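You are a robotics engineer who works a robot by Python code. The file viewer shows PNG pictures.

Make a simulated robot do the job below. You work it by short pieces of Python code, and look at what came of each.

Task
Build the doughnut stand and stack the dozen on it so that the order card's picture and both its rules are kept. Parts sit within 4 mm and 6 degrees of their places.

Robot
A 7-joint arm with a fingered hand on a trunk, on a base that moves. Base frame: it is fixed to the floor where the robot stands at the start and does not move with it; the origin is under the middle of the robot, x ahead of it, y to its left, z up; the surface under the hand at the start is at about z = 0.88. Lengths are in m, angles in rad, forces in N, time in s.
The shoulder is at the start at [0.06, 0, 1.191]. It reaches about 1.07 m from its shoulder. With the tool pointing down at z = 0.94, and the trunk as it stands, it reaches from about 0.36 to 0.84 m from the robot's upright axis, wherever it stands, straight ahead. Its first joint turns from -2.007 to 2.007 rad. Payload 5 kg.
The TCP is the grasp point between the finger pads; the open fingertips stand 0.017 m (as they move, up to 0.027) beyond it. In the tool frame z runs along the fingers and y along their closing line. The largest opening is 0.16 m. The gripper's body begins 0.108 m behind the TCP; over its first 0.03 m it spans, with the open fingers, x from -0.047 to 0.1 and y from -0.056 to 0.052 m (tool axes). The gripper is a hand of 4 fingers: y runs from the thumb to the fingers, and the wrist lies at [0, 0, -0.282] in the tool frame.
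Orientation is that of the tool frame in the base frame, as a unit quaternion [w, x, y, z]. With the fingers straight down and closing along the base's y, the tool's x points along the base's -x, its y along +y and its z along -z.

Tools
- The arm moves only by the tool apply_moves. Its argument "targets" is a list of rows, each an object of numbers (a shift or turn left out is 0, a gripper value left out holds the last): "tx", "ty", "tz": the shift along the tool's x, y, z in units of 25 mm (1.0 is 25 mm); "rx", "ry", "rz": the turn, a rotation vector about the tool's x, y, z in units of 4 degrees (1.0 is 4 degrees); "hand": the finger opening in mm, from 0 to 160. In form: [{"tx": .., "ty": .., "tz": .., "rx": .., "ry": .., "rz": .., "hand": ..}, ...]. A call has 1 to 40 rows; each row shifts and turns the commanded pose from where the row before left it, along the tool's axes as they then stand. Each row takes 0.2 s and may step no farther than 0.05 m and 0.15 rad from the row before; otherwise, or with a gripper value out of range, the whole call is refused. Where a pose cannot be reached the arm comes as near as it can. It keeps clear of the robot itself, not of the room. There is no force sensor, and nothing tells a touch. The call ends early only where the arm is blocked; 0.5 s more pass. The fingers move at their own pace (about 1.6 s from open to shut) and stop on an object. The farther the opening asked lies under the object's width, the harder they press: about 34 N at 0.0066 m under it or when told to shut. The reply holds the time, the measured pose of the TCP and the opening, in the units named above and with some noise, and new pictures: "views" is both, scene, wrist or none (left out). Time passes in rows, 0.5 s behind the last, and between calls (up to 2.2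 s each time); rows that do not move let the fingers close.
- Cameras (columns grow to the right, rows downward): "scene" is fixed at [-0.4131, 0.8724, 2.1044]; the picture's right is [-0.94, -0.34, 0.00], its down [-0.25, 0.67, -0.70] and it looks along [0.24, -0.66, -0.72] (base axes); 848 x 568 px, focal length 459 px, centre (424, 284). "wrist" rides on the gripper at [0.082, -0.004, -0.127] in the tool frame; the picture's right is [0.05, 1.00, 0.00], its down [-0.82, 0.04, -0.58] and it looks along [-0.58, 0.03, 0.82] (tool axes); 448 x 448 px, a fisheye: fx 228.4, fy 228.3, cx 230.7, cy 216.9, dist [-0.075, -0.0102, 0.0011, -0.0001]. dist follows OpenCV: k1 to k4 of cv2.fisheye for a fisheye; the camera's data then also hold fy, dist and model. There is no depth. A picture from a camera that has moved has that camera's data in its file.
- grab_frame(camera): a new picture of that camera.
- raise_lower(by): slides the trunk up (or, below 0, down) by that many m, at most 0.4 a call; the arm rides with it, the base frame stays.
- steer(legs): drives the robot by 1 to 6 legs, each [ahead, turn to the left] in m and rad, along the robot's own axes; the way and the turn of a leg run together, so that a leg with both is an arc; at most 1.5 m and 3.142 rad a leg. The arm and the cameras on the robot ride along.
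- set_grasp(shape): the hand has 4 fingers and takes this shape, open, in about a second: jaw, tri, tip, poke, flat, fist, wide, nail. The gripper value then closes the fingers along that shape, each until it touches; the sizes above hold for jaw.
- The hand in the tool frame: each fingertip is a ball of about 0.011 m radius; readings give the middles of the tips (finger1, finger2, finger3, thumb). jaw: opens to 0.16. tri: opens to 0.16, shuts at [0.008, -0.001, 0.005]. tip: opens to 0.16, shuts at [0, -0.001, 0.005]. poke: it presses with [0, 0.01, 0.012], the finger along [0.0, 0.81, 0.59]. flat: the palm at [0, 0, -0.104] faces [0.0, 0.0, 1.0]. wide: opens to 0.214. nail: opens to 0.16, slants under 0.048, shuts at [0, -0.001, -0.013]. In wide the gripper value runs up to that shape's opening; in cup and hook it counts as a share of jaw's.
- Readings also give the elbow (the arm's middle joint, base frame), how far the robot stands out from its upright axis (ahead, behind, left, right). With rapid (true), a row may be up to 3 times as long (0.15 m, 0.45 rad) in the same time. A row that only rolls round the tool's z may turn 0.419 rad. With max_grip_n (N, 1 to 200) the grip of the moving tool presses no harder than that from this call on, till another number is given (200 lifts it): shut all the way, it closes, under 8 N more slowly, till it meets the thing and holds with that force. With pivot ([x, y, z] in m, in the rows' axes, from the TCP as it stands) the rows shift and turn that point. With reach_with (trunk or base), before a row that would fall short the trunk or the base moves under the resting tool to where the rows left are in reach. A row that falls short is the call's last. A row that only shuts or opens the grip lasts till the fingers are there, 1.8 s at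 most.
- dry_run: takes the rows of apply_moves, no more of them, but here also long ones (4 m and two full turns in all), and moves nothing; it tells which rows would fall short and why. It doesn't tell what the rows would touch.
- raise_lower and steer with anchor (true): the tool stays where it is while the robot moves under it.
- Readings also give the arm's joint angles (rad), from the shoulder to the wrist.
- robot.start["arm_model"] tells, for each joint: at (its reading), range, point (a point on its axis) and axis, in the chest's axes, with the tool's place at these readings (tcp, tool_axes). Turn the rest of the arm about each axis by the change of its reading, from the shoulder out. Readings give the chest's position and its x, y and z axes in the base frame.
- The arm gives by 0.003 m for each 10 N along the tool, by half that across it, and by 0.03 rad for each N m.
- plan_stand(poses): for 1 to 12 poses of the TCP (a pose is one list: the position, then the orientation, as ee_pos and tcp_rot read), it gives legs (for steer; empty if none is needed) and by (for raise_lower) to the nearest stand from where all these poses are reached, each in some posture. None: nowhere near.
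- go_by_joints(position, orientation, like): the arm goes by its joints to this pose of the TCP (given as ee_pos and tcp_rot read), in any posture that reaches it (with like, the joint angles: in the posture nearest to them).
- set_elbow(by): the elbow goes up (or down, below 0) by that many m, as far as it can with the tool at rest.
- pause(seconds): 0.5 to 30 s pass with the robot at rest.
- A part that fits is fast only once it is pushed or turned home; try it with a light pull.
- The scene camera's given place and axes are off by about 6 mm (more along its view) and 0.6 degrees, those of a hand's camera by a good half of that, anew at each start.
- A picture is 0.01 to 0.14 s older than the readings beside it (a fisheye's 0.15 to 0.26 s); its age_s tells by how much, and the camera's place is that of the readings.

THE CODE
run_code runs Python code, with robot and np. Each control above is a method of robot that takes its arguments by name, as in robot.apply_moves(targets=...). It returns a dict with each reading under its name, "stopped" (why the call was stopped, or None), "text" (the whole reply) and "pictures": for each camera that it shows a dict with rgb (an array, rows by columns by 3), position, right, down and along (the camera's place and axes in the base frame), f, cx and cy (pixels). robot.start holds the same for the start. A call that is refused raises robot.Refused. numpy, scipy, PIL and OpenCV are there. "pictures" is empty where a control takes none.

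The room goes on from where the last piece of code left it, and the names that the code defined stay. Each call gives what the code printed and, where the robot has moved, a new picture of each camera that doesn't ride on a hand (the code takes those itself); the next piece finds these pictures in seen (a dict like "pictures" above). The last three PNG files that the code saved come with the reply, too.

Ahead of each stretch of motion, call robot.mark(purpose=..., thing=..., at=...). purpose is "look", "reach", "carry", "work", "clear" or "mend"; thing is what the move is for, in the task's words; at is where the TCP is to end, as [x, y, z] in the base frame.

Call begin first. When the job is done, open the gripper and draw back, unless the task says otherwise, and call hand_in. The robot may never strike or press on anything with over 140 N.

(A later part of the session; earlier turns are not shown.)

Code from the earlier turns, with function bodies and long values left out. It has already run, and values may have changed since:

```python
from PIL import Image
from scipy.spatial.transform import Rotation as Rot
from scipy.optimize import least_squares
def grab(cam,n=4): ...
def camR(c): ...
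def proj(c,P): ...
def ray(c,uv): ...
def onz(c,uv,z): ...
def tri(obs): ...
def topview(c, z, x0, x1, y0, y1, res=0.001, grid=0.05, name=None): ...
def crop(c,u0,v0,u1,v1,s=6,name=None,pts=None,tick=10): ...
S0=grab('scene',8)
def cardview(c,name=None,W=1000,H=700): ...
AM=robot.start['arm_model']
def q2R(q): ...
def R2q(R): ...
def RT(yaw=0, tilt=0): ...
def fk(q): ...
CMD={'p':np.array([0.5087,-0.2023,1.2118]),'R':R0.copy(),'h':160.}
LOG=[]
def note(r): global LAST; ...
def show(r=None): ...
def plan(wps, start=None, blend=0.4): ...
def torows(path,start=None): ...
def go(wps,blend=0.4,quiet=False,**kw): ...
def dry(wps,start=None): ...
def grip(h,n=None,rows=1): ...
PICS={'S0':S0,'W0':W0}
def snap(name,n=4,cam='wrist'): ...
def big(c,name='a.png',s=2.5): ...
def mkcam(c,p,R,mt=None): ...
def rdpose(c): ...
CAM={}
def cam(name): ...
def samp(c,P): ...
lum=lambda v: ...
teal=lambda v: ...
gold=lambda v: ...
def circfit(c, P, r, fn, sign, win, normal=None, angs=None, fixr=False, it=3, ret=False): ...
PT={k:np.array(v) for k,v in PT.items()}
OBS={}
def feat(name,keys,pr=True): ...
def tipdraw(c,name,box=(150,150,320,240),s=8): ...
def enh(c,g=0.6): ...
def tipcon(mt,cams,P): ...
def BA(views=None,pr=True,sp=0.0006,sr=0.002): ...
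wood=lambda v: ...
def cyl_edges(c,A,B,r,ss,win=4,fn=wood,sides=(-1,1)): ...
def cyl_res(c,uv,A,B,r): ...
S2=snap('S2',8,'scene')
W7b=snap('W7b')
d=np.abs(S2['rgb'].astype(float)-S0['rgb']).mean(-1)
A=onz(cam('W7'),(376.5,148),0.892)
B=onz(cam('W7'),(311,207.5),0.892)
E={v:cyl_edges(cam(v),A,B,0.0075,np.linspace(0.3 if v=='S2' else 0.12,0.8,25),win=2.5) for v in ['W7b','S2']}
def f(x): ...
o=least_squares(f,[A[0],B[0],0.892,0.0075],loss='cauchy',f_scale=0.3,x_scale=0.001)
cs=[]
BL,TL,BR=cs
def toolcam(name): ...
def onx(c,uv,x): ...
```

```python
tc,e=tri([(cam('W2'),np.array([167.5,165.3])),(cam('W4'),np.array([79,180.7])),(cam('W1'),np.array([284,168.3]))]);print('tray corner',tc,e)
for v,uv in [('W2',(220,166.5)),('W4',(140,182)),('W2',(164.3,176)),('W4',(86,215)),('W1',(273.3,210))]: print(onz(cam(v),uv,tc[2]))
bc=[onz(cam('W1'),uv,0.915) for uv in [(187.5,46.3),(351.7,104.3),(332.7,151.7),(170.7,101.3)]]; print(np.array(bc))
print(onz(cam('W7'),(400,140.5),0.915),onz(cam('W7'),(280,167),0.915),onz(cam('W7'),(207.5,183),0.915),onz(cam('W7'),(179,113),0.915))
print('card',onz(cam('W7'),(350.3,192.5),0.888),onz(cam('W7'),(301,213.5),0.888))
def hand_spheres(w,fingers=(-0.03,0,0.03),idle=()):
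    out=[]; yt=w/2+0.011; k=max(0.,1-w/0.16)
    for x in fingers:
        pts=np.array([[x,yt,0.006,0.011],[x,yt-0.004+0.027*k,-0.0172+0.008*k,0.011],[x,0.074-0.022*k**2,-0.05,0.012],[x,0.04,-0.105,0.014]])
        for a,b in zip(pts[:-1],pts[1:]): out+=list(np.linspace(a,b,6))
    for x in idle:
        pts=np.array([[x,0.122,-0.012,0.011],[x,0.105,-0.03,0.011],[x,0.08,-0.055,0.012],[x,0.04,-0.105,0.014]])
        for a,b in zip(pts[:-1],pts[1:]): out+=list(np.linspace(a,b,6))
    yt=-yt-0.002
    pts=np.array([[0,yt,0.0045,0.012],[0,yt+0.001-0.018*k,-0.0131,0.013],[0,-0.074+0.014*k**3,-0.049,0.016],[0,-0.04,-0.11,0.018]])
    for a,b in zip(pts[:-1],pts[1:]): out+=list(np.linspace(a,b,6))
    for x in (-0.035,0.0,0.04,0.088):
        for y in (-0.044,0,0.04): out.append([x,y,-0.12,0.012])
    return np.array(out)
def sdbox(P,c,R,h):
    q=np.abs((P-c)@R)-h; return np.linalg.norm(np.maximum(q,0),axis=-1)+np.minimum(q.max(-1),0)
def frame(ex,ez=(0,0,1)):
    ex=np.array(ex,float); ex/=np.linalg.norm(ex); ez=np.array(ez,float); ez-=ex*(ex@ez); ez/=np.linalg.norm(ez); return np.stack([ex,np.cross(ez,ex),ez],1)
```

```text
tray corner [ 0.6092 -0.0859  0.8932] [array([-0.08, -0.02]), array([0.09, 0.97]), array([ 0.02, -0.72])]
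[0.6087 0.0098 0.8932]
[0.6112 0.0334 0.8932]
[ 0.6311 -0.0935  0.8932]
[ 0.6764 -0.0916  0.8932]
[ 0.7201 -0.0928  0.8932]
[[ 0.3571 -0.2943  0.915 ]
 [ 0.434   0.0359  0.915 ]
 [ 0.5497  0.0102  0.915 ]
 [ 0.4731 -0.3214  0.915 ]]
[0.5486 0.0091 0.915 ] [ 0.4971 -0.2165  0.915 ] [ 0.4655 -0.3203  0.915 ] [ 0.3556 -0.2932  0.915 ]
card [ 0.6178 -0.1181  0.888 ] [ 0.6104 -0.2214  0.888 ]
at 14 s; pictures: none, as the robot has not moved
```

```python
ZT=0.883
bcen=PT['hB'].copy(); bdir=PT['hA']-PT['hC']; bdir[2]=0; bdir/=np.linalg.norm(bdir)
def sd_board(P): return sdbox(P,np.r_[bcen[:2],0.899],frame(bdir),np.array([0.17,0.0595,0.016]))
BL2=np.array([0.6178,-0.1181,0.888]); ce=np.array([0.6104,-0.2214,0.888])-BL2; ce/=np.linalg.norm(ce); cu=TL-BL; cu-=ce*(cu@ce); cu/=np.linalg.norm(cu); cn=np.cross(ce,cu)
def sd_card(P): return sdbox(P,BL2+ce*0.21+cu*0.145-cn*0.002,np.stack([ce,cu,cn],1),np.array([0.21,0.152,0.002]))
tdir=np.array([0.072,0.997,0]); tdir/=np.linalg.norm(tdir); tn=np.array([tdir[1],-tdir[0],0])
def sd_tray(P): return sdbox(P,np.array([0.601,-0.096,0.892])+tdir*0.215+tn*0.16,frame(tdir),np.array([0.215,0.16,0.010]))
print(cn)
PA=np.array([0.5545,-0.0335,0.891]);PB=np.array([0.605,-0.2001,0.891]); pd=(PB-PA)/np.linalg.norm(PB-PA); yaw0=np.degrees(np.arctan2(-pd[1],-pd[0])); print(yaw0)
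for w in (0.024,0.028):
  for s in np.arange(0.07,0.115,0.005):
    out=[]
    for roll in (0,5,10):
        R=RT(yaw0)@Rot.from_euler('x',roll,degrees=True).as_matrix()
        p=PA+pd*s-R@np.array([0,-0.001,0.009]); hs=hand_spheres(w); P=p+hs[:,:3]@R.T
        out.append([round(float((f(P)-hs[:,3]).min()*1000),1) for f in (sd_board,sd_card,sd_tray)])
    print(w,round(s,3),out)
pp=PA+pd*0.095+[0,0,0.06]
def dry2(path,start=None):
    return robot.dry_run(targets=torows(path,start))['text']
def lin(p0,p1,y0,y1,n): return [(p0+(p1-p0)*k/n,RT(y0+(y1-y0)*k/n),CMD['h']) for k in range(1,n+1)]
print(dry2(lin(CMD['p'],pp,-35,yaw0,10)))
print(dry2(lin(CMD['p'],pp,-35,yaw0-360,10)))
```

```text
[-0.8571  0.0614  0.5115]
106.86317118889013
0.024 0.07 [[-13.2, 20.2, -11.9], [-14.5, 21.1, -10.7], [-16.3, 22.1, -9.3]]
0.024 0.075 [[-10.7, 15.9, -11.7], [-12.1, 16.9, -10.5], [-16.3, 18.0, -9.5]]
0.024 0.08 [[-8.2, 11.8, -7.3], [-12.0, 12.9, -6.1], [-14.7, 14.1, -5.3]]
0.024 0.085 [[-7.1, 7.8, -3.0], [-10.7, 9.3, -1.8], [-12.3, 10.6, -0.7]]
0.024 0.09 [[-5.2, 3.8, 1.4], [-8.2, 6.2, 2.7], [-9.8, 7.8, 3.8]]
0.024 0.095 [[-3.1, 0.0, 5.8], [-5.7, 3.2, 7.2], [-9.3, 5.8, 8.3]]
0.024 0.1 [[-0.7, -3.9, 10.2], [-3.2, 0.6, 11.6], [-8.1, 4.3, 12.8]]
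0.024 0.105 [[1.7, -7.7, 14.6], [-1.6, -2.0, 16.1], [-6.0, 2.8, 17.4]]
0.024 0.11 [[4.1, -10.8, 19.0], [0.4, -3.8, 20.6], [-3.7, 1.2, 21.9]]
0.028 0.07 [[-14.4, 19.7, -13.3], [-15.7, 20.6, -12.5], [-16.7, 21.6, -10.2]]
0.028 0.075 [[-11.9, 15.2, -11.9], [-13.2, 16.2, -11.2], [-16.4, 17.3, -9.9]]
0.028 0.08 [[-9.4, 11.0, -8.0], [-12.0, 12.1, -6.6], [-15.8, 13.3, -5.9]]
0.028 0.085 [[-7.5, 7.0, -3.6], [-11.8, 8.3, -2.4], [-13.3, 9.6, -1.3]]
0.028 0.09 [[-6.0, 3.1, 0.8], [-9.3, 5.0, 2.1], [-10.9, 6.6, 3.3]]
0.028 0.095 [[-4.0, -0.7, 5.3], [-6.8, 2.2, 6.6], [-9.4, 4.4, 7.8]]
0.028 0.1 [[-1.7, -4.4, 9.6], [-4.3, -0.2, 11.1], [-8.9, 2.9, 12.3]]
0.028 0.105 [[0.7, -8.1, 14.0], [-2.3, -2.5, 15.5], [-7.0, 1.4, 16.8]]
0.028 0.11 [[3.1, -11.4, 18.5], [-0.4, -4.4, 20.1], [-4.6, -0.2, 21.4]]
would fall short: row 9, 10 (row 9: joint 7 at its end (1 is at the shoulder); short by 0.004 m and 0.035 rad; another posture of the arm reaches the last pose; with reach_with the robot looks for a place from which the rows are in reach)
fingertips at the last pose, as now bent (base frame): [[0.489, -0.184, 0.951], [0.575, -0.126, 0.946], [0.472, -0.126, 0.951], [0.592, -0.121, 0.948]]
every row is in reach
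fingertips at the last pose, as now bent (base frame): [[0.489, -0.184, 0.951], [0.575, -0.126, 0.946], [0.472, -0.126, 0.951], [0.592, -0.121, 0.948]]
at 14 s; pictures: scene
```

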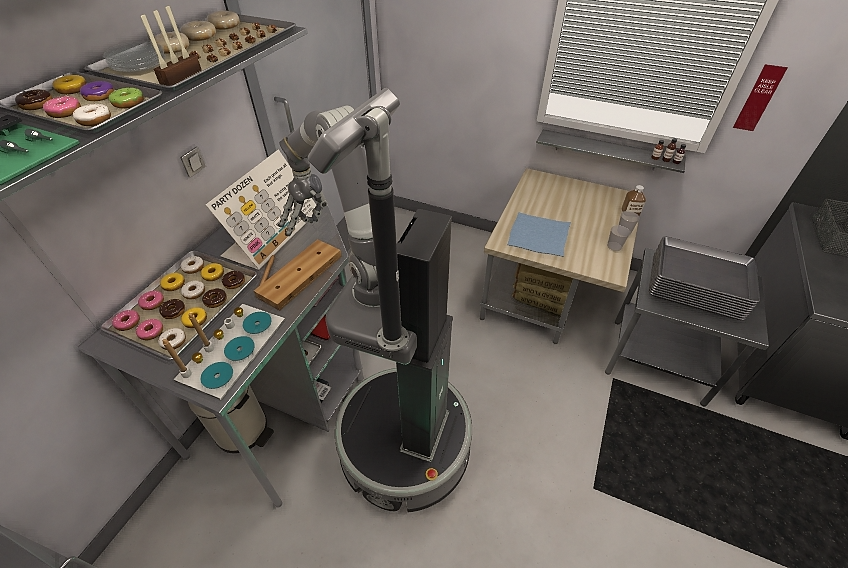

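```python
def RH(phi,dip=0):
    # horizontal hand: tool x up, tool z toward azimuth phi
    z=np.array([np.cos(np.radians(phi)),np.sin(np.radians(phi)),0]);x=np.array([0,0,1.]); return np.stack([x,np.cross(z,x),z],1)
from scipy.spatial.transform import Slerp
def seg(p0,Ra,p1,Rb,n):
    sl=Slerp([0,1],Rot.from_matrix([Ra,Rb])); return [(p0+(p1-p0)*k/n,sl(k/n).as_matrix(),CMD['h']) for k in range(1,n+1)]
pg=PA+pd*0.095+[0,0,0.009]; hc=np.r_[PT['hC'][:2],0.98]
for yg in (yaw0,yaw0-360):
  for phi in (-75,-60,-45):
    path=lin(CMD['p'],pg+[0,0,0.08],-35,yg,10)+lin(pg+[0,0,0.08],pg,yg,yg,1)+lin(pg,pg+[-0.02,0,0.08],yg,yg,1)+seg(pg+[-0.02,0,0.08],RT(yg),hc+[0,0,0.07],RH(phi),10)+seg(hc+[0,0,0.07],RH(phi),hc,RH(phi),1)
    print(round(yg),phi,dry2(path).split('\n')[0])
```

```text
107 -75 would fall short: row 9, 10, 11, 12, 13, 14 (row 9: joint 7 at its end (1 is at the shoulder); short by 0.007 m and 0.087 rad; another posture of the arm reaches the last pose; with reach_with the robot looks for a place from which the rows are in reach)
107 -60 would fall short: row 9, 10, 11, 12, 13, 14, 19, 20, 21, 22, 23 (row 9: joint 7 at its end (1 is at the shoulder); short by 0.007 m and 0.087 rad; another posture of the arm reaches the last pose; with reach_with the robot looks for a place from which the rows are in reach)
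107 -45 would fall short: row 9, 10, 11, 12, 13, 14, 18, 19, 20, 21, 22, 23 (row 9: joint 7 at its end (1 is at the shoulder); short by 0.007 m and 0.087 rad; the last pose is in reach with the trunk moved by 0.05 m; with reach_with the robot looks for a place from which the rows are in reach)
-253 -75 would fall short: row 22, 23 (row 22: the arm would meet the robot's body; short by 0.01 m and 0.087 rad; another posture of the arm reaches the last pose; with reach_with the robot looks for a place from which the rows are in reach)
-253 -60 would fall short: row 19, 20, 21, 22, 23 (row 19: joint 4 at its end (1 is at the shoulder); short by 0.004 m and 0.017 rad; another posture of the arm reaches the last pose; with reach_with the robot looks for a place from which the rows are in reach)
-253 -45 would fall short: row 18, 19, 20, 21, 22, 23 (row 18: joint 4 at its end (1 is at the shoulder); short by 0.01 m and 0.087 rad; the last pose is in reach with the trunk moved by 0.05 m; with reach_with the robot looks for a place from which the rows are in reach)
at 14 s; pictures: scene
```

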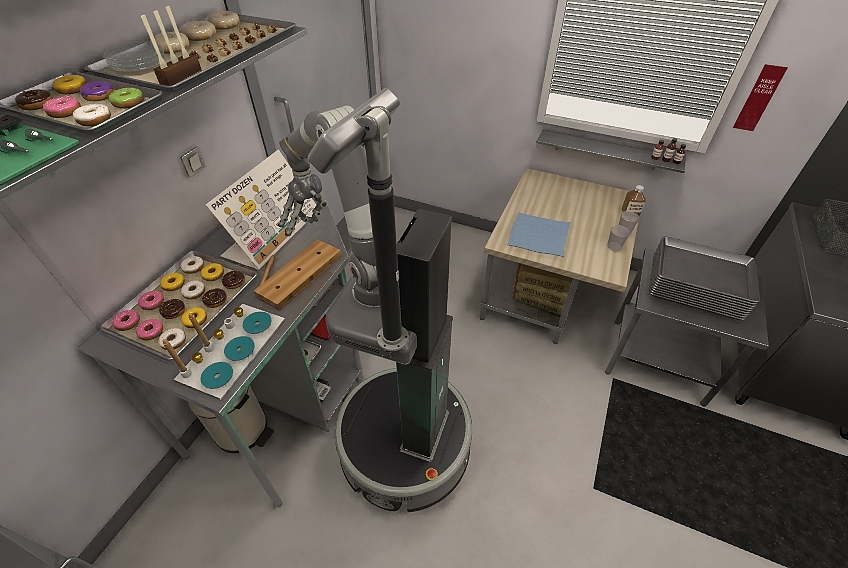

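```python
RNG=np.array(AM['range']); CH=np.array([-0.002,0,1.1914])
def swivel(pts):
    s=pts[1];e=pts[3];w=pts[5]; a=(w-s)/np.linalg.norm(w-s); u=np.array([0,0,1.])-a*a[2]; u/=np.linalg.norm(u); l=np.cross(u,a); return np.arctan2((e-s)@l,(e-s)@u)
def ik(p,R,q0,sw=None,ch=None,lim=False):
    ch=CH if ch is None else ch
    def f(q):
        t,Rf,pts=fk(q); return np.r_[(t+ch-p)*10,Rot.from_matrix(Rf@R.T).as_rotvec()*2,[(swivel(pts)-sw)] if sw is not None else (q-q0)*0.01]
    o=least_squares(f,q0); return o.x,np.abs(o.fun[:6]).max()
for l in LOG: print(l['joint angles'],round(swivel(fk(l['joint angles'])[2]),2))
q=np.array(LAST['joint angles'])
for sw in (-0.6,-0.3,0,0.3,0.6,0.9):
    qq=q.copy()
    for p,R,h in lin(CMD['p'],pg,-35,yaw0,8): qq,e=ik(p,R,qq,sw)
    print('sw',sw,'grasp',np.round(qq,2),round(e,4),fk(qq)[2][3]+CH)
    for nm,phi in (('hC',-75),('hC',-90),('hB',-75),('hA',-75)):
        q2=qq.copy()
        for p,R,h in seg(pg,RT(yaw0),np.r_[PT[nm][:2],0.98],RH(phi),8): q2,e=ik(p,R,q2,sw)
        print('      ',nm,phi,np.round(q2,2),round(e,4),fk(q2)[2][3]+CH)
```

```text
[0.597, 0.171, 0.195, 1.688, -0.482, 1.531, -2.412] -0.04
[0.272, 0.185, 0.377, 1.873, -0.438, 1.295, -1.799] -0.08
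[0.031, 0.344, 0.445, 1.799, -0.508, 1.218, -1.428] -0.15
[0.026, 0.417, 0.426, 1.854, -0.501, 1.072, -1.361] -0.17
[0.033, 0.41, 0.426, 1.866, -0.496, 1.065, -1.367] -0.17
[0.035, 0.41, 0.426, 1.864, -0.496, 1.065, -1.368] -0.17
[0.042, 0.387, 0.431, 1.852, -0.494, 1.105, -1.393] -0.16
[0.614, 0.157, 0.019, 2.04, -0.309, 1.108, -1.85] -0.0
sw -0.6 grasp [ 0.87  0.87  0.83  1.83 -1.12  0.99 -3.3 ] 0.0 [ 0.2826 -0.2186  1.4217]
       hC -75 [ 0.52  1.11  0.51  2.38 -3.6   3.14 -3.1 ] 0.0204 [ 0.3826 -0.1621  1.3314]
       hC -90 [ 0.5   1.14  0.57  2.19 -3.35  3.14 -3.15] 0.0005 [ 0.3876 -0.1577  1.3245]
       hB -75 [ 0.22  1.13  0.56  2.25 -3.29  3.14 -3.06] 0.001 [ 0.4183 -0.0584  1.3256]
       hA -75 [-0.04  1.15  0.58  2.06 -3.1   3.14 -3.13] 0.0022 [0.4231 0.0362 1.3204]
sw -0.3 grasp [ 0.6   0.72  0.46  1.83 -0.69  0.82 -3.52] 0.0 [ 0.301  -0.1442  1.4587]
       hC -75 [ 0.25  1.03  0.29  2.37 -2.79  2.4  -2.34] 0.0 [ 0.3999 -0.0773  1.3598]
       hC -90 [ 0.23  1.02  0.31  2.19 -2.48  2.32 -2.39] 0.0 [ 0.4011 -0.068   1.3614]
       hB -75 [-0.06  1.02  0.3   2.25 -2.43  2.31 -2.31] 0.0 [0.4057 0.0332 1.3624]
       hA -75 [-0.3   1.04  0.31  2.06 -2.25  2.34 -2.45] 0.0 [0.3911 0.1152 1.3558]
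sw 0 grasp [ 0.23  0.67  0.    1.83 -0.2   0.75 -3.86] 0.0 [ 0.3207 -0.0624  1.4714]
       hC -75 [-0.07  0.99 -0.    2.37 -2.4   1.97 -2.  ] 0.0 [0.4012 0.0256 1.3724]
       hC -90 [-0.09  0.98  0.    2.19 -2.1   1.91 -2.16] 0.0 [0.4    0.0294 1.3742]
       hB -75 [-0.38  0.98  0.    2.25 -2.06  1.9  -2.09] 0.0 [0.376  0.128  1.3752]
       hA -75 [-0.6   1.    0.    2.06 -1.87  1.95 -2.29] 0.0 [0.344  0.1953 1.3683]
sw 0.3 grasp [-0.13  0.72 -0.46  1.83  0.26  0.82 -4.25] 0.0 [0.3399 0.0195 1.4587]
       hC -75 [-0.4   1.03 -0.29  2.37 -2.11  1.6  -1.8 ] 0.0 [0.3847 0.1271 1.3598]
       hC -90 [-0.4   1.02 -0.31  2.19 -1.8   1.56 -2.04] 0.0 [0.3845 0.1255 1.3614]
       hB -75 [-0.7   1.02 -0.3   2.25 -1.76  1.54 -1.99] 0.0 [0.3317 0.217  1.3624]
       hA -75 [-0.9   1.04 -0.31  2.06 -1.56  1.63 -2.25] 0.0 [0.2865 0.2683 1.3558]
sw 0.6 grasp [-0.4   0.87 -0.83  1.83  0.59  0.99 -4.57] 0.0 [0.3569 0.0942 1.4216]
       hC -75 [-0.69  1.14 -0.53  2.37 -1.87  1.25 -1.66] 0.0 [0.3517 0.2183 1.3231]
       hC -90 [-0.68  1.14 -0.57  2.19 -1.51  1.24 -2.02] 0.0 [0.3558 0.2118 1.3243]
       hB -75 [-0.99  1.13 -0.56  2.25 -1.48  1.23 -1.97] 0.0 [0.277  0.2922 1.3252]
       hA -75 [-1.16  1.15 -0.59  2.06 -1.25  1.37 -2.3 ] 0.0 [0.2237 0.3277 1.3194]
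sw 0.9 grasp [-0.56  1.06 -1.11  1.83  0.79  1.23 -4.8 ] 0.0 [0.3703 0.1551 1.3636]
       hC -75 [-0.93  1.3  -0.72  2.37 -1.62  0.92 -1.6 ] 0.0 [0.3053 0.2909 1.2654]
       hC -90 [-0.9   1.3  -0.78  2.19 -1.18  0.96 -2.09] 0.0 [0.3167 0.2806 1.2661]
       hB -75 [-1.21  1.3  -0.77  2.25 -1.15  0.95 -2.06] 0.0 [0.2167 0.3469 1.2669]
       hA -75 [-1.37  1.32 -0.81  2.06 -0.91  1.16 -2.44] 0.0 [0.1613 0.3681 1.2623]
at 14 s; pictures: none, as the robot has not moved
```

```python
wrap=lambda a:(a+np.pi)%(2*np.pi)-np.pi
def allik(p,R,sw,ch=None,n=14):
    rs=np.random.RandomState(0); out=[]
    for i in range(n):
        q0=np.r_[0,0.8,0,1.9,rs.uniform(-3,3,3)]; q,e=ik(p,R,q0,sw,ch); q=wrap(q)
        if e<1e-4 and q[3]>0 and q[1]>-0.3 and abs(q[2])<2 and not any(np.abs(wrap(q-o)).max()<0.05 for o in out): out.append(q)
    return sorted(out,key=lambda q:q[5])
def ok(q,m=0.03): return bool(((q>RNG[:,0]+m)&(q<RNG[:,1]-m)).all())
for nm,p,R in [('grasp',pg,RT(yaw0)),('hC-85',np.r_[PT['hC'][:2],0.98],RH(-85)),('hB-80',np.r_[PT['hB'][:2],0.98],RH(-80)),('hA-70',np.r_[PT['hA'][:2],0.98],RH(-70)),('hA+70',np.r_[PT['hA'][:2],0.98],RH(70)),('hC+60',np.r_[PT['hC'][:2],0.98],RH(60)),('hC0',np.r_[PT['hC'][:2],0.98],RH(10)),('p2-20',np.array([0.549,0.261,0.98]),RH(-20)),('p2-45',np.array([0.549,0.261,0.98]),RH(-45))]:
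    for sw in (-0.4,0,0.4):
        print(nm,sw,[(np.round(q,2).tolist(),ok(q)) for q in allik(p,R,sw,n=8)])
```

```text
grasp -0.4 [([0.7, 0.76, 0.6, 1.83, 2.76, -0.87, 0.17], True), ([0.7, 0.76, 0.6, 1.83, -0.84, 0.87, 2.86], True)]
grasp 0 [([0.23, 0.67, -0.0, 1.83, -2.95, -0.75, -0.33], False), ([0.23, 0.67, 0.0, 1.83, -0.2, 0.75, 2.42], True)]
grasp 0.4 [([-0.23, 0.76, -0.6, 1.83, -2.3, -0.87, -0.77], True), ([-0.23, 0.76, -0.6, 1.83, 0.38, 0.87, 1.92], True)]
hC-85 -0.4 [([0.33, 1.05, 0.39, 2.25, 2.37, -2.5, 2.61], True), ([0.33, 1.05, 0.39, 2.25, -2.74, 2.5, -2.5], True)]
hC-85 0 [([-0.09, 0.98, -0.0, 2.25, 2.19, -1.91, 2.28], True), ([-0.09, 0.98, -0.0, 2.25, -2.19, 1.91, -2.1], True)]
hC-85 0.4 [([-0.51, 1.05, -0.39, 2.25, 2.17, -1.44, 2.04], True), ([-0.51, 1.05, -0.39, 2.26, -1.8, 1.44, -1.93], True)]
hB-80 -0.4 [([0.04, 1.05, 0.4, 2.19, 2.55, -2.47, 2.6], True), ([0.04, 1.05, 0.4, 2.19, -2.52, 2.47, -2.47], True)]
hB-80 0 [([-0.37, 0.98, -0.0, 2.19, 2.38, -1.9, 2.21], True), ([-0.37, 0.98, 0.0, 2.19, -1.99, 1.9, -2.15], True)]
hB-80 0.4 [([-0.78, 1.05, -0.4, 2.19, 2.4, -1.46, 1.91], True), ([-0.78, 1.05, -0.4, 2.19, -1.58, 1.46, -2.07], True)]
hA-70 -0.4 [([-0.21, 1.06, 0.4, 2.12, 2.62, -2.48, 2.57], True), ([-0.21, 1.06, 0.41, 2.12, -2.46, 2.48, -2.51], True)]
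hA-70 0 [([-0.62, 0.99, -0.0, 2.12, 2.46, -1.92, 2.16], True), ([-0.62, 0.99, 0.0, 2.12, -1.92, 1.92, -2.22], True)]
hA-70 0.4 [([-1.02, 1.06, -0.41, 2.12, 2.49, -1.49, 1.84], True), ([-1.02, 1.06, -0.4, 2.12, -1.51, 1.49, -2.16], True)]
hA+70 -0.4 [([1.13, 1.08, 0.41, 2.0, -1.73, -1.59, 2.33], True), ([1.13, 1.08, 0.41, 2.0, 0.47, 1.59, -1.75], True)]
hA+70 0 [([0.75, 1.01, 0.0, 2.0, -1.31, -1.99, 2.35], True), ([0.75, 1.01, 0.0, 2.0, 0.52, 1.99, -2.1], True)]
hA+70 0.4 [([0.37, 1.08, -0.41, 2.0, -0.76, -2.53, 2.6], True), ([0.37, 1.08, -0.41, 2.0, 0.37, 2.53, -2.55], True)]
hC+60 -0.4 [([1.46, 1.16, 0.41, 1.66, -1.8, -1.9, 2.68], True), ([1.46, 1.16, 0.41, 1.66, 0.13, 1.9, -1.68], True)]
hC+60 0 [([1.14, 1.1, 0.0, 1.66, -1.35, -2.23, 2.68], True), ([1.14, 1.1, 0.0, 1.66, 0.19, 2.23, -2.06], True)]
hC+60 0.4 [([0.82, 1.16, -0.41, 1.66, -0.68, -2.8, 2.99], False), ([0.82, 1.16, -0.41, 1.66, -0.02, 2.8, -2.64], True)]
hC0 -0.4 [([1.7, 1.05, 0.38, 2.34, -1.19, -1.46, 1.8], True), ([1.7, 1.05, 0.38, 2.34, 1.11, 1.46, -2.18], True)]
hC0 0 [([1.27, 0.98, 0.0, 2.34, -0.82, -1.94, 2.03], True), ([1.27, 0.98, 0.0, 2.34, 1.06, 1.94, -2.38], True)]
hC0 0.4 [([0.84, 1.05, -0.38, 2.34, -0.25, -2.55, 2.49], True), ([0.84, 1.05, -0.38, 2.34, 0.85, 2.55, -2.69], True)]
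p2-20 -0.4 [([-0.61, 1.07, 0.41, 2.05, 2.03, -2.39, 2.27], True), ([-0.61, 1.07, 0.41, 2.05, -2.92, 2.39, -2.67], False)]
p2-20 0 [([-1.01, 1.0, -0.0, 2.05, 1.96, -1.88, 2.08], True)]
p2-20 0.4 [([-1.4, 1.07, -0.41, 2.05, 1.98, -1.44, 1.93], True)]
p2-45 -0.4 [([-0.68, 1.16, 0.41, 1.66, 2.51, -2.53, 2.23], True), ([-0.68, 1.16, 0.41, 1.66, -2.64, 2.53, -2.93], True)]
p2-45 0 [([-1.01, 1.1, -0.0, 1.66, 2.45, -2.03, 1.88], True), ([-1.01, 1.1, 0.0, 1.66, -2.04, 2.03, -2.62], True)]
p2-45 0.4 [([-1.33, 1.16, -0.41, 1.66, 2.55, -1.65, 1.6], True), ([-1.33, 1.16, -0.41, 1.66, -1.58, 1.65, -2.53], True)]
at 14 s; pictures: none, as the robot has not moved
```

```python
for dz in (0,0.08,0.15):
  ch=CH+[0,0,dz]
  for sw in (-0.3,-0.5,-0.7,-0.9,-1.2):
    qq=np.array(LAST['joint angles'])
    for p,R,h in lin(CMD['p'],pg,-35,yaw0,6): qq,e=ik(p,R,qq,sw,ch)
    q3,e3=ik(pg+[0,0,0.06],RT(yaw0),qq,sw,ch)
    print('dz',dz,'sw',sw,'grasp',np.round(qq,2),round(e,4),fk(qq)[2][3]+ch,'above',np.round(q3,2))
  for nm,phi in (('hC',-85),('hB',-80),('hA',-70)):
    for sw in (0,0.4): print('    ',nm,sw,[(np.round(q,2).tolist(),ok(q)) for q in allik(np.r_[PT[nm][:2],0.98],RH(phi),sw,ch,n=6) if q[5]>0])
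```

```text
dz 0 sw -0.3 grasp [ 0.6   0.72  0.46  1.83 -0.69  0.82 -3.52] 0.0 [ 0.301  -0.1442  1.4587] above [ 0.65  0.62  0.53  1.82 -0.67  0.95 -3.59]
dz 0 sw -0.5 grasp [ 0.79  0.81  0.72  1.83 -0.98  0.93 -3.36] 0.0 [ 0.2885 -0.1951  1.4365] above [ 0.85  0.72  0.81  1.82 -0.94  1.04 -3.45]
dz 0 sw -0.7 grasp [ 0.93  0.93  0.93  1.83 -1.24  1.07 -3.26] 0.0 [ 0.2771 -0.2406  1.4044] above [ 0.99  0.85  1.03  1.82 -1.19  1.17 -3.35]
dz 0 sw -0.9 grasp [ 1.03  1.06  1.11  1.83 -1.47  1.23 -3.22] 0.0 [ 0.2672 -0.2789  1.3637] above [ 1.07  0.99  1.2   1.82 -1.42  1.33 -3.3 ]
dz 0 sw -1.2 grasp [ 1.12  1.29  1.33  1.83 -1.79  1.51 -3.23] 0.0 [ 0.2561 -0.3198  1.2898] above [ 1.14  1.22  1.42  1.82 -1.74  1.6  -3.3 ]
     hC 0 [([-0.09, 0.98, -0.0, 2.25, -2.19, 1.91, -2.1], True)]
     hC 0.4 [([-0.51, 1.05, -0.39, 2.26, -1.8, 1.44, -1.93], True)]
     hB 0 [([-0.37, 0.98, 0.0, 2.19, -1.99, 1.9, -2.15], True)]
     hB 0.4 [([-0.78, 1.05, -0.4, 2.19, -1.58, 1.46, -2.07], True)]
     hA 0 [([-0.62, 0.99, 0.0, 2.12, -1.92, 1.92, -2.22], True)]
     hA 0.4 [([-1.02, 1.06, -0.4, 2.12, -1.51, 1.49, -2.16], True)]
dz 0.08 sw -0.3 grasp [ 0.54  0.87  0.39  1.8  -0.73  0.67 -3.41] 0.0 [ 0.3395 -0.1523  1.4923] above [ 0.58  0.76  0.44  1.83 -0.7   0.78 -3.49]
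dz 0.08 sw -0.5 grasp [ 0.72  0.95  0.62  1.8  -1.06  0.79 -3.24] 0.0 [ 0.3241 -0.2018  1.4708] above [ 0.77  0.84  0.7   1.83 -1.    0.89 -3.33]
dz 0.08 sw -0.7 grasp [ 0.86  1.05  0.82  1.8  -1.32  0.94 -3.15] 0.0 [ 0.3083 -0.2457  1.4395] above [ 0.91  0.96  0.9   1.83 -1.26  1.03 -3.23]
dz 0.08 sw -0.9 grasp [ 0.97  1.18  0.99  1.8  -1.55  1.11 -3.12] 0.0 [ 0.2928 -0.2822  1.3998] above [ 1.01  1.09  1.08  1.83 -1.49  1.2  -3.19]
dz 0.08 sw -1.2 grasp [ 1.08  1.39  1.21  1.8  -1.86  1.39 -3.16] 0.0 [ 0.2715 -0.3201  1.3279] above [ 1.11  1.31  1.3   1.83 -1.81  1.48 -3.21]
     hC 0 [([-0.09, 1.2, 0.0, 2.11, -2.19, 1.91, -2.01], True)]
     hC 0.4 [([-0.46, 1.26, -0.32, 2.11, -1.78, 1.45, -1.85], True)]
     hB 0 [([-0.37, 1.2, 0.0, 2.05, -1.98, 1.88, -2.06], True)]
     hB 0.4 [([-0.73, 1.26, -0.33, 2.05, -1.56, 1.45, -1.99], True)]
     hA 0 [([-0.62, 1.2, 0.0, 1.99, -1.91, 1.89, -2.13], True)]
     hA 0.4 [([-0.97, 1.26, -0.34, 1.99, -1.49, 1.48, -2.08], True)]
dz 0.15 sw -0.3 grasp [ 0.5   1.02  0.34  1.75 -0.79  0.57 -3.32] 0.0 [ 0.3696 -0.157   1.5132] above [ 0.54  0.89  0.38  1.8  -0.74  0.66 -3.4 ]
dz 0.15 sw -0.5 grasp [ 0.67  1.08  0.55  1.75 -1.13  0.7  -3.15] 0.0 [ 0.3521 -0.2045  1.4928] above [ 0.71  0.97  0.61  1.8  -1.07  0.78 -3.23]
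dz 0.15 sw -0.7 grasp [ 0.8   1.18  0.73  1.75 -1.4   0.85 -3.07] 0.0 [ 0.3331 -0.2463  1.4633] above [ 0.85  1.07  0.81  1.8  -1.33  0.93 -3.14]
dz 0.15 sw -0.9 grasp [ 0.91  1.29  0.9   1.75 -1.62  1.03 -3.06] 0.0 [ 0.3135 -0.2808  1.4257] above [ 0.96  1.19  0.98  1.8  -1.56  1.1  -3.11]
dz 0.15 sw -1.2 grasp [ 1.04  1.48  1.11  1.75 -1.92  1.3  -3.12] 0.0 [ 0.2845 -0.3157  1.3578] above [ 1.07  1.4   1.19  1.8  -1.87  1.38 -3.16]
     hC 0 [([-0.09, 1.39, 0.0, 1.96, -2.19, 1.91, -1.98], True)]
     hC 0.4 [([-0.42, 1.43, -0.28, 1.96, -1.76, 1.48, -1.83], True)]
     hB 0 [([-0.37, 1.38, 0.0, 1.9, -1.97, 1.87, -2.03], True)]
     hB 0.4 [([-0.7, 1.43, -0.29, 1.9, -1.54, 1.47, -1.96], True)]
     hA 0 [([-0.62, 1.38, 0.0, 1.84, -1.9, 1.88, -2.1], True)]
     hA 0.4 [([-0.94, 1.43, -0.29, 1.84, -1.47, 1.5, -2.05], True)]
at 14 s; pictures: none, as the robot has not moved
```

```python
pg=PA+pd*0.097+[0,0,0.009]
robot.mark(purpose='mend',thing='post 1, fallen on the table',at=[float(v) for v in pg])
r=robot.set_grasp(shape='jaw'); note(r); CMD['h']=160.; show(r)
yg=yaw0-360-2
p0=CMD['p'].copy(); p1=pg+[0,0,0.045]
wps=[]
for k in range(1,9):
    s=k/8; p=p0+(p1-p0)*s; p[2]=p0[2]+(p1[2]-p0[2])*s**2.5
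    wps.append({'p':p,'R':RT(-35+(yg+35)*s),'w':0.72,'h':max(24,160-136*s*2)})
wps.append({'t':0.4})
path=plan(wps); print(len(path))
for p,R,h in path[::3]:
    hs=hand_spheres(h/1000); P=p+hs[:,:3]@R.T; print([round(float((f(P)-hs[:,3]).min()*1000)) for f in (sd_board,sd_card)],end=' ')
print(dry(wps))
```

```text
t 14.8 stopped None pos [ 0.4251 -0.2486  1.0874] err mm [ 1.5 -0.9 -0.6] rot mrad [-3.2  3.1  1.5] w 0.1599
  q [0.614, 0.157, 0.019, 2.04, -0.309, 1.108, -1.85] elbow [0.1411, -0.0588, 1.5678] chest [-0.002, -0.0001, 1.1914]
  tips [[0.031, 0.0915, 0.006], [-0.0002, 0.0881, 0.0083], [-0.029, 0.0921, 0.0061], [-0.0005, -0.0856, 0.0074]]
31
[156, 184] [155, 167] [152, 165] [147, 157] [136, 143] [122, 126] [103, 107] [79, 86] [50, 60] [27, 20] [26, 16] every row is in reach
fingertips at the last pose, as now bent (base frame): [[0.501, -0.179, 0.939], [0.498, -0.149, 0.937], [0.486, -0.121, 0.939], [0.666, -0.104, 0.938]]
at 15 s; pictures: scene
```

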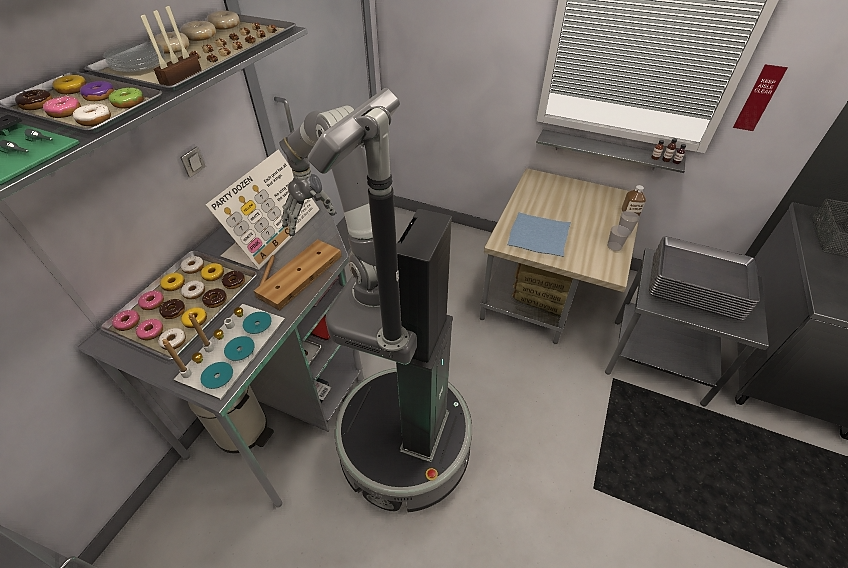

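```python
r=go(wps)
W8=snap('W8'); big(W8)
R=RT(yg); hs=hand_spheres(0.022); P=pg+hs[:,:3]@R.T; print(np.round((sd_card(P)-hs[:,3])*1000)[54:])
feat('W8',['hA','hB','k1','s1'])
tipdraw(enh(cam('W8')),'b.png',(160,100,320,270),7)
```

```text
t 21.2 stopped None pos [ 0.5822 -0.1276  0.9445] err mm [-0.4 -1.3 -0.5] rot mrad [ 1.2  1.6 -2.8] w 0.023
  q [-0.086, 0.623, -0.408, 1.826, 0.108, 0.892, 2.143] elbow [0.3125, 0.0085, 1.4846] chest [-0.002, 0.0, 1.1912]
  tips [[0.0304, 0.0219, 0.0067], [0.0001, 0.0218, 0.0063], [-0.0291, 0.0217, 0.0061], [0.0, -0.0236, 0.0037]]
[  2.   1.   0.  -0.  -1.  -2.  -2.  -2.  -3.  -3.  -3.  -3.  -3.   4.  13.  22.  32.  42.  68.  97. 128.  50.  85. 118.  38.  74. 106.  25.  61.
  93.]
W8 hA [ 0.4759 -0.0376  0.9151] r 0.0124 e 0.0003 [298.2604 278.9964]
W8 hB [ 0.4641 -0.1138  0.9151] r 0.0420 e 0.0009 [343.585  231.7538]
W8 k1 [0.5491 0.1078 0.9103] r 0.0132 e 0.0004 [205.8343 323.1539]
W8 s1 [0.4674 0.1211 0.8995] r 0.0477 e 0.0004 [252.0241 327.7029]
at 21 s; pictures: scene, a.png, b.png
```

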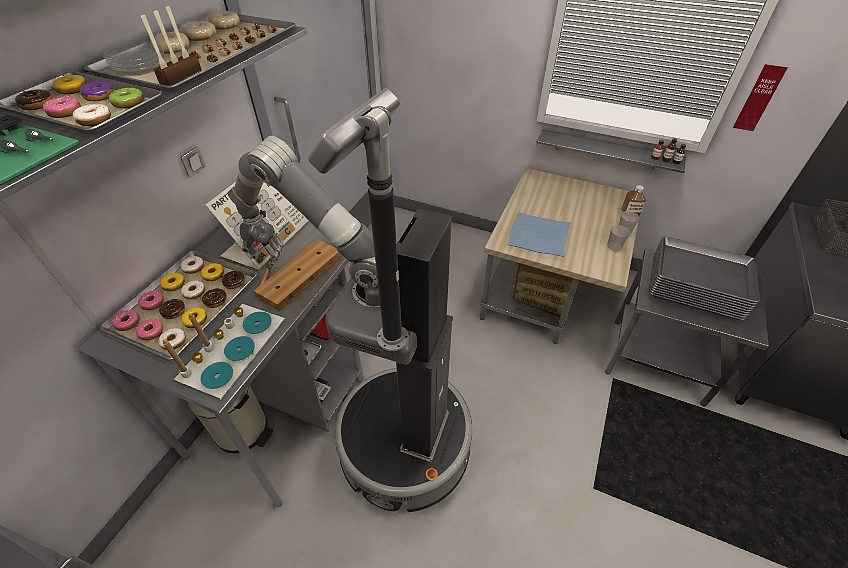

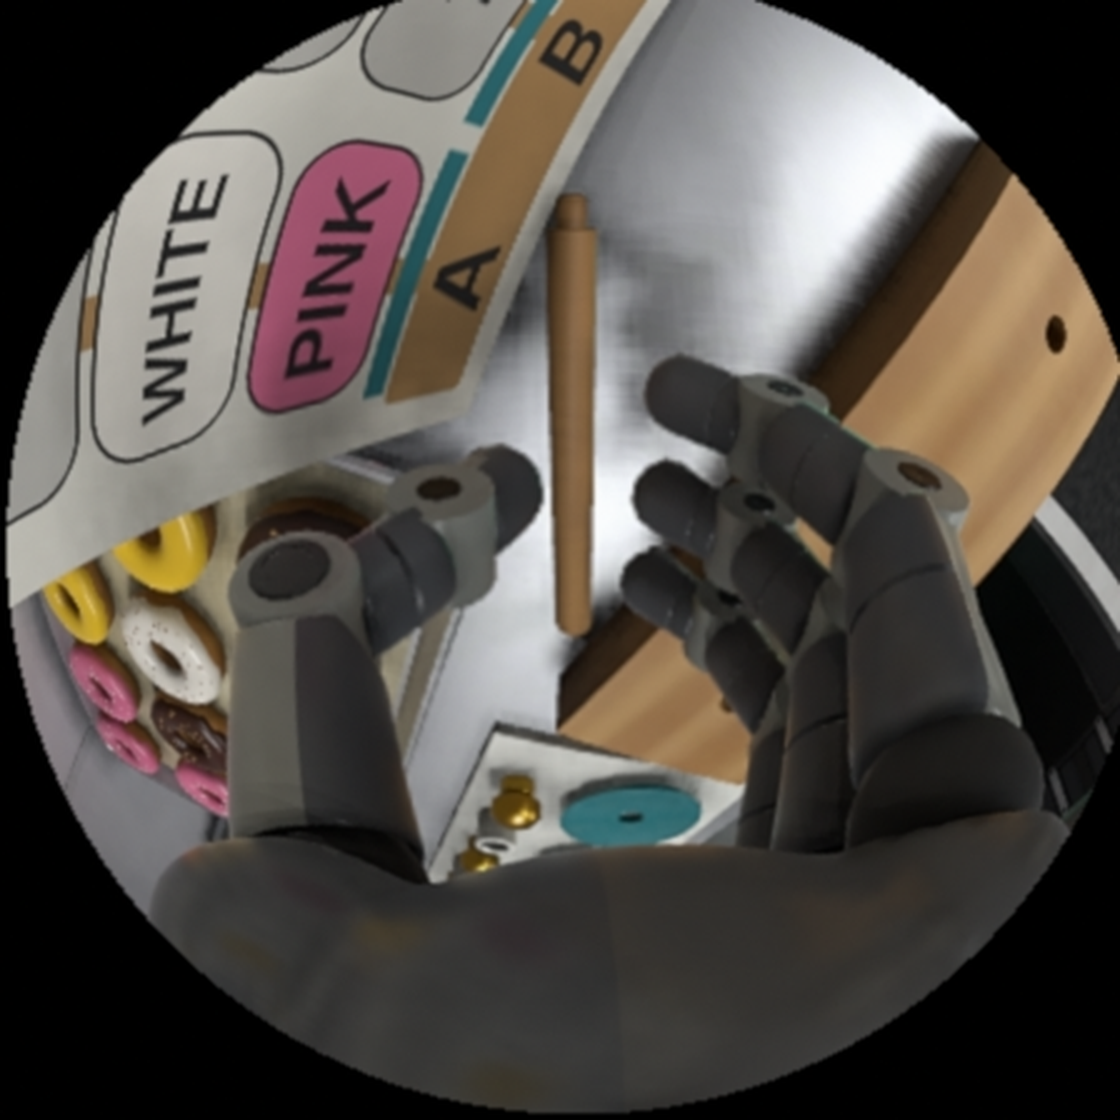

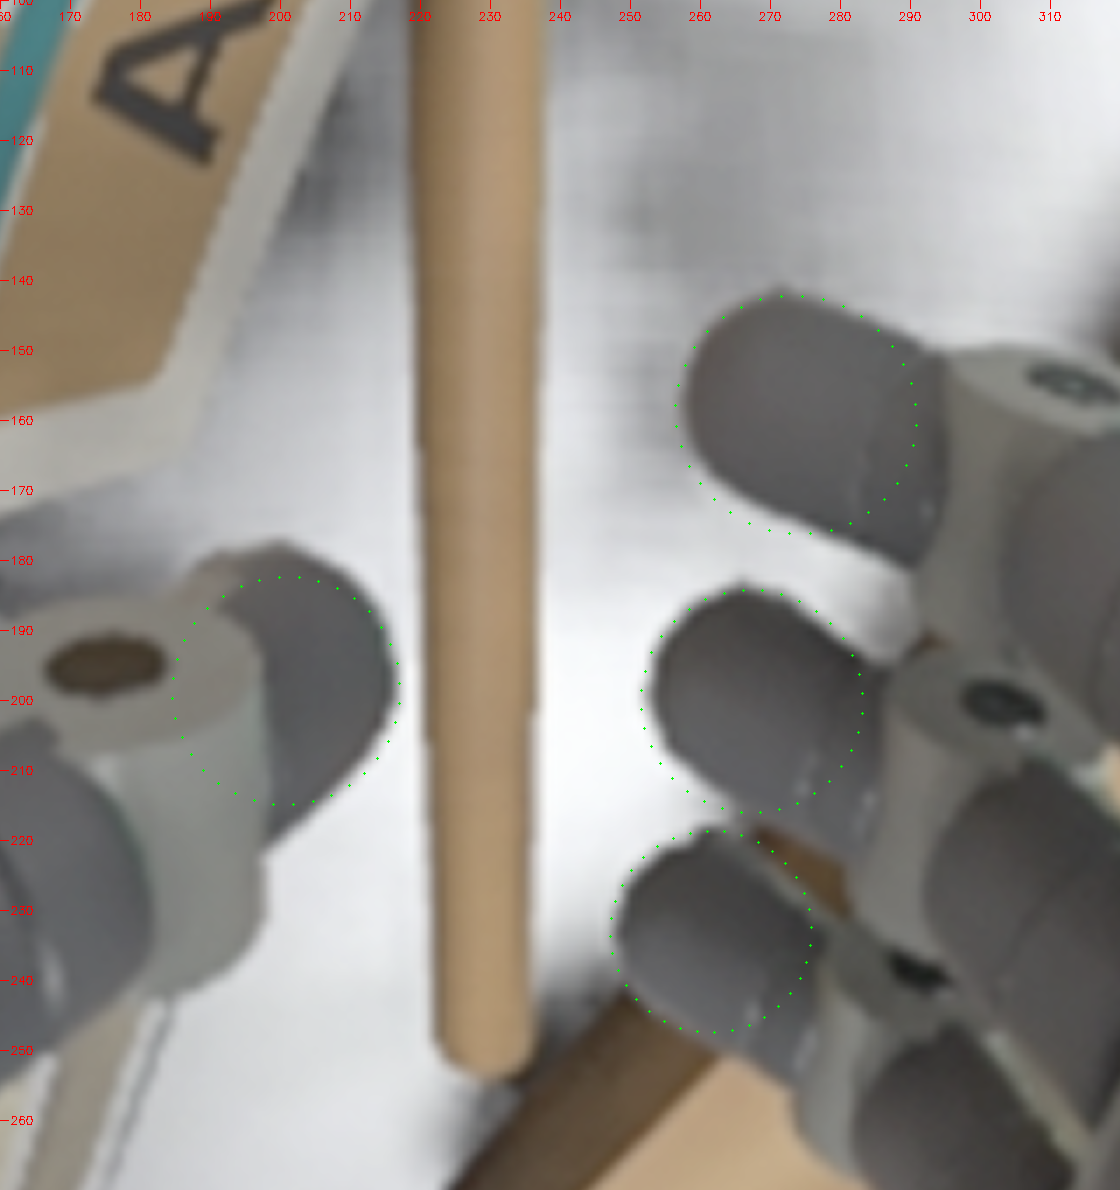

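```python
crop(cam('W8'),180,275,300,355,10,'a.png'); crop(cam('W8'),200,60,260,120,12,'b.png'); crop(cam('W8'),390,100,448,165,12,'c.png')
PT0=PT['hB'].copy()
P,r_,e=circfit(cam('W8'),onz(cam('W8'),(422,133.3),0.915),0.008,lum,1,0.004); print(P,r_,e,proj(cam('W8'),P))
```

```text
[ 0.4283 -0.2509  0.915 ] 0.008090620459375785 0.00011007208984904586 [422.0618 133.3507]
at 21 s; pictures: a.png, b.png, c.png
```

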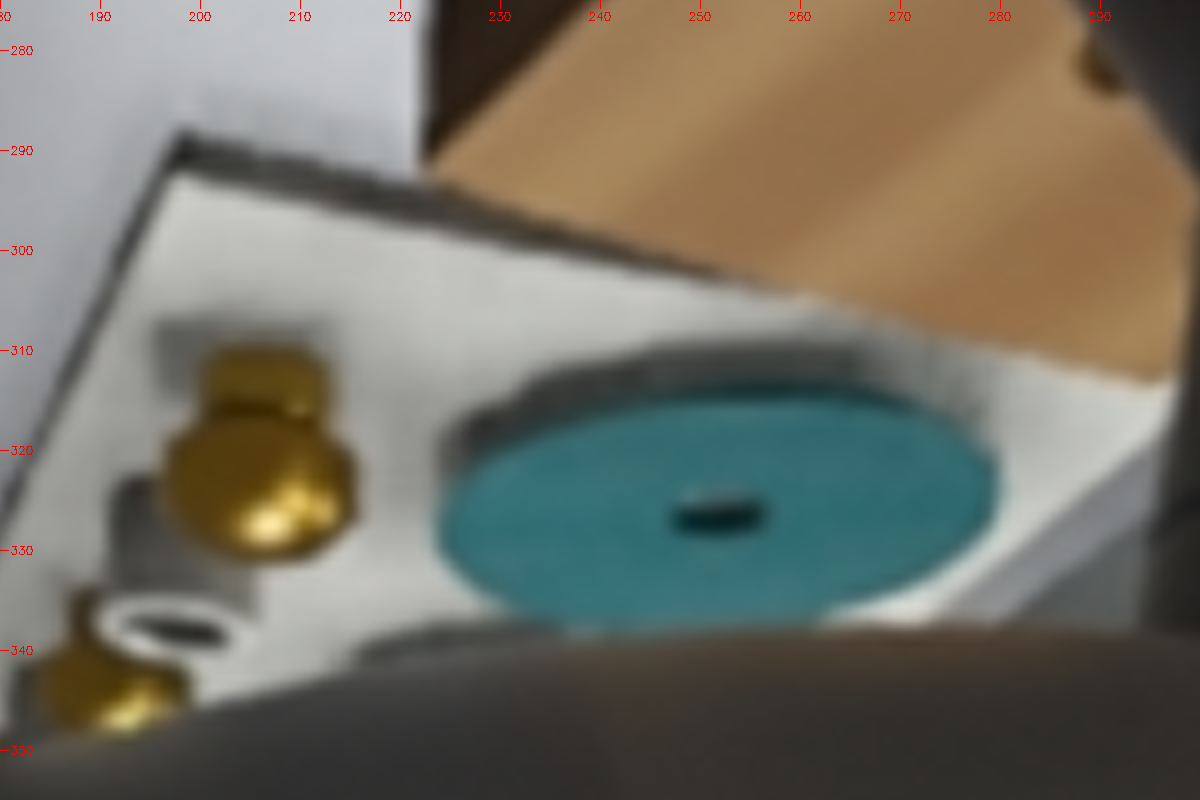

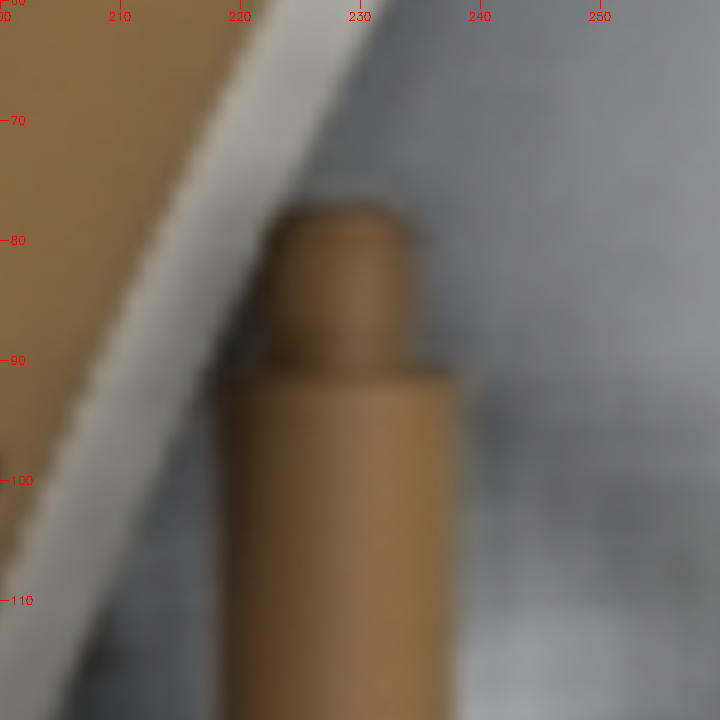

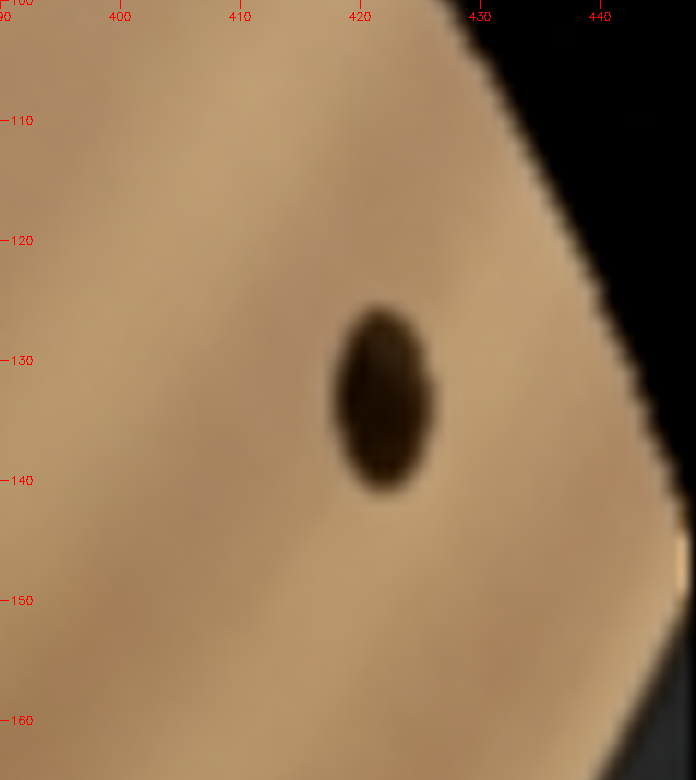

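```python
OBS[('W8','hC')]=proj(cam('W8'),P)
for k in [('W8','hA'),('W8','hB')]: OBS.pop(k)
P,r_,e=circfit(cam('W8'),onz(cam('W8'),(206,323),0.909),0.014,gold,-1,0.004,normal=1); print(P,r_,e,proj(cam('W8'),P))
OBS[('W8','k1')]=np.array([206.0,323.0]); OBS.pop(('W8','s1'))
PT['cb']=np.array([0.5495,0.01,0.915]); PT['cm']=np.array([0.5713,0.0582,0.8885])
for v,uv in {'W8':(222.3,292.3),'W1':(332.7,151.7),'W7':(400.2,140.5),'W4':(114.5,147),'W2':(221.5,138)}.items(): OBS[(v,'cb')]=np.array(uv)
for v,uv in {'W8':(197.3,292),'W2':(249.2,147.2),'W3':(165,145.5),'W4':(154.3,154.2),'W7':(408.8,138.3)}.items(): OBS[(v,'cm')]=np.array(uv)
BA()
CAM['W7b']=dict(cam('W7'),rgb=W7b['rgb']);CAM['S2']=dict(cam('S0'),rgb=S2['rgb'])
c=cam('W8')
A=onz(c,(229,245),0.891);B=onz(c,(228,95),0.891)
E={'W8':cyl_edges(c,A,B,0.0077,np.linspace(0.05,0.95,30),win=3),'W7b':cyl_edges(cam('W7b'),A,B,0.0077,np.linspace(0.1,0.8,25),win=2.5)}
def f(x): return np.concatenate([cyl_res(cam(v),E[v],np.r_[x[0],A[1],x[2]],np.r_[x[1],B[1],x[2]],x[3]) for v in E])
o=least_squares(f,[A[0],B[0],0.891,0.0075],loss='cauchy',f_scale=0.3,x_scale=0.001); print(o.x,A,B,np.median(abs(o.fun)))
print('tenon tip',tri([(c,np.array([228.3,77])),(cam('W7'),np.array([310.5,207.8]))]),'shoulder',onz(c,(228,91.5),o.x[2]))
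print('mat bottom',onz(c,(198.3,288.3),0.883),PT['cm'])
for z in (0.880,0.882,0.884,0.886): print(z,proj(c,np.r_[PT['cm'][:2],z]),proj(c,np.r_[PT['cb'][:2],z]))
crop(c,200,235,260,295,14,'a.png')
```

```text
[0.5487 0.1099 0.9092] 0.013281681287902553 0.0003748789049535014 [205.8432 323.1527]
cost 21.9 222 mount d mm [-4.534  -2.473   1.9175] mrad [ 7.1066 -0.6228 -9.5999] sd [0.8 0.7 1.4 1.8 3.2 2.1]
S0 [ 4.3 -2.2 -3.7 -1.5 -3.  -7.7] {}
W1 [ 0.4 -0.1  0.4  1.6 -1.2 -1.1] {'t2': (0.7, -0.3)}
W2 [ 0.5 -1.6 -1.5 -0.8 -1.  -1.5] {'cb': (-0.2, -0.4)}
W3 [-1.1 -5.  -0.1 -4.   0.6 -0.2] {'t2': (-0.1, 0.5)}
W4 [ 0.1 -0.   0.6 -1.1  0.2  0.9] {}
W7 [-0.3  0.2 -0.1  0.4  0.5 -0.4] {}
W8 [-0.3  0.1 -0.8 -0.4 -0.7  1.9] {'cb': (-0.6, 0.1)}
cb [0.5504 0.011  0.9124] [0.7 0.7 1.8]
cm [0.5724 0.0585 0.8858] [0.7 0.8 1.9]
hA [ 0.4787 -0.0349  0.9136] [0.5 0.5 1.5]
hB [ 0.454  -0.142   0.9137] [0.6 0.6 1.5]
hC [ 0.4291 -0.2494  0.9138] [0.7 0.6 1.5]
k1 [0.5469 0.1068 0.9073] [0.6 0.6 1.8]
k2 [0.5507 0.2115 0.9068] [0.8 0.7 2. ]
k3 [0.5541 0.3122 0.9071] [0.9 1.  2. ]
s1 [0.4661 0.1203 0.8979] [0.6 0.6 1.7]
s2 [0.4589 0.2321 0.8977] [0.8 0.8 1.7]
s3 [0.4622 0.3413 0.8976] [0.9 1.  1.8]
t1 [0.5492 0.1596 1.0637] [1.1 0.7 2. ]
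t2 [0.551  0.2618 1.0658] [1.7 2.  2.6]
t3 [0.5596 0.3777 1.0587] [3.7 9.3 5. ]
[0.5599 0.6072 0.8884 0.0069] [ 0.56   -0.0455  0.891 ] [ 0.607  -0.1878  0.891 ] 0.2495273566724034
tenon tip (array([ 0.6117, -0.2014,  0.8832]), [array([-0.37,  1.19]), array([-0.52,  0.29])]) shoulder [ 0.6079 -0.1904  0.8884]
mat bottom [0.5725 0.0528 0.883 ] [0.5724 0.0585 0.8858]
0.88 [197.7473 288.834 ] [222.5441 271.9768]
0.882 [197.6096 289.9486] [222.4965 273.1608]
0.884 [197.4715 291.0704] [222.4487 274.3548]
0.886 [197.3331 292.1994] [222.4005 275.5588]
at 21 s; pictures: a.png
```

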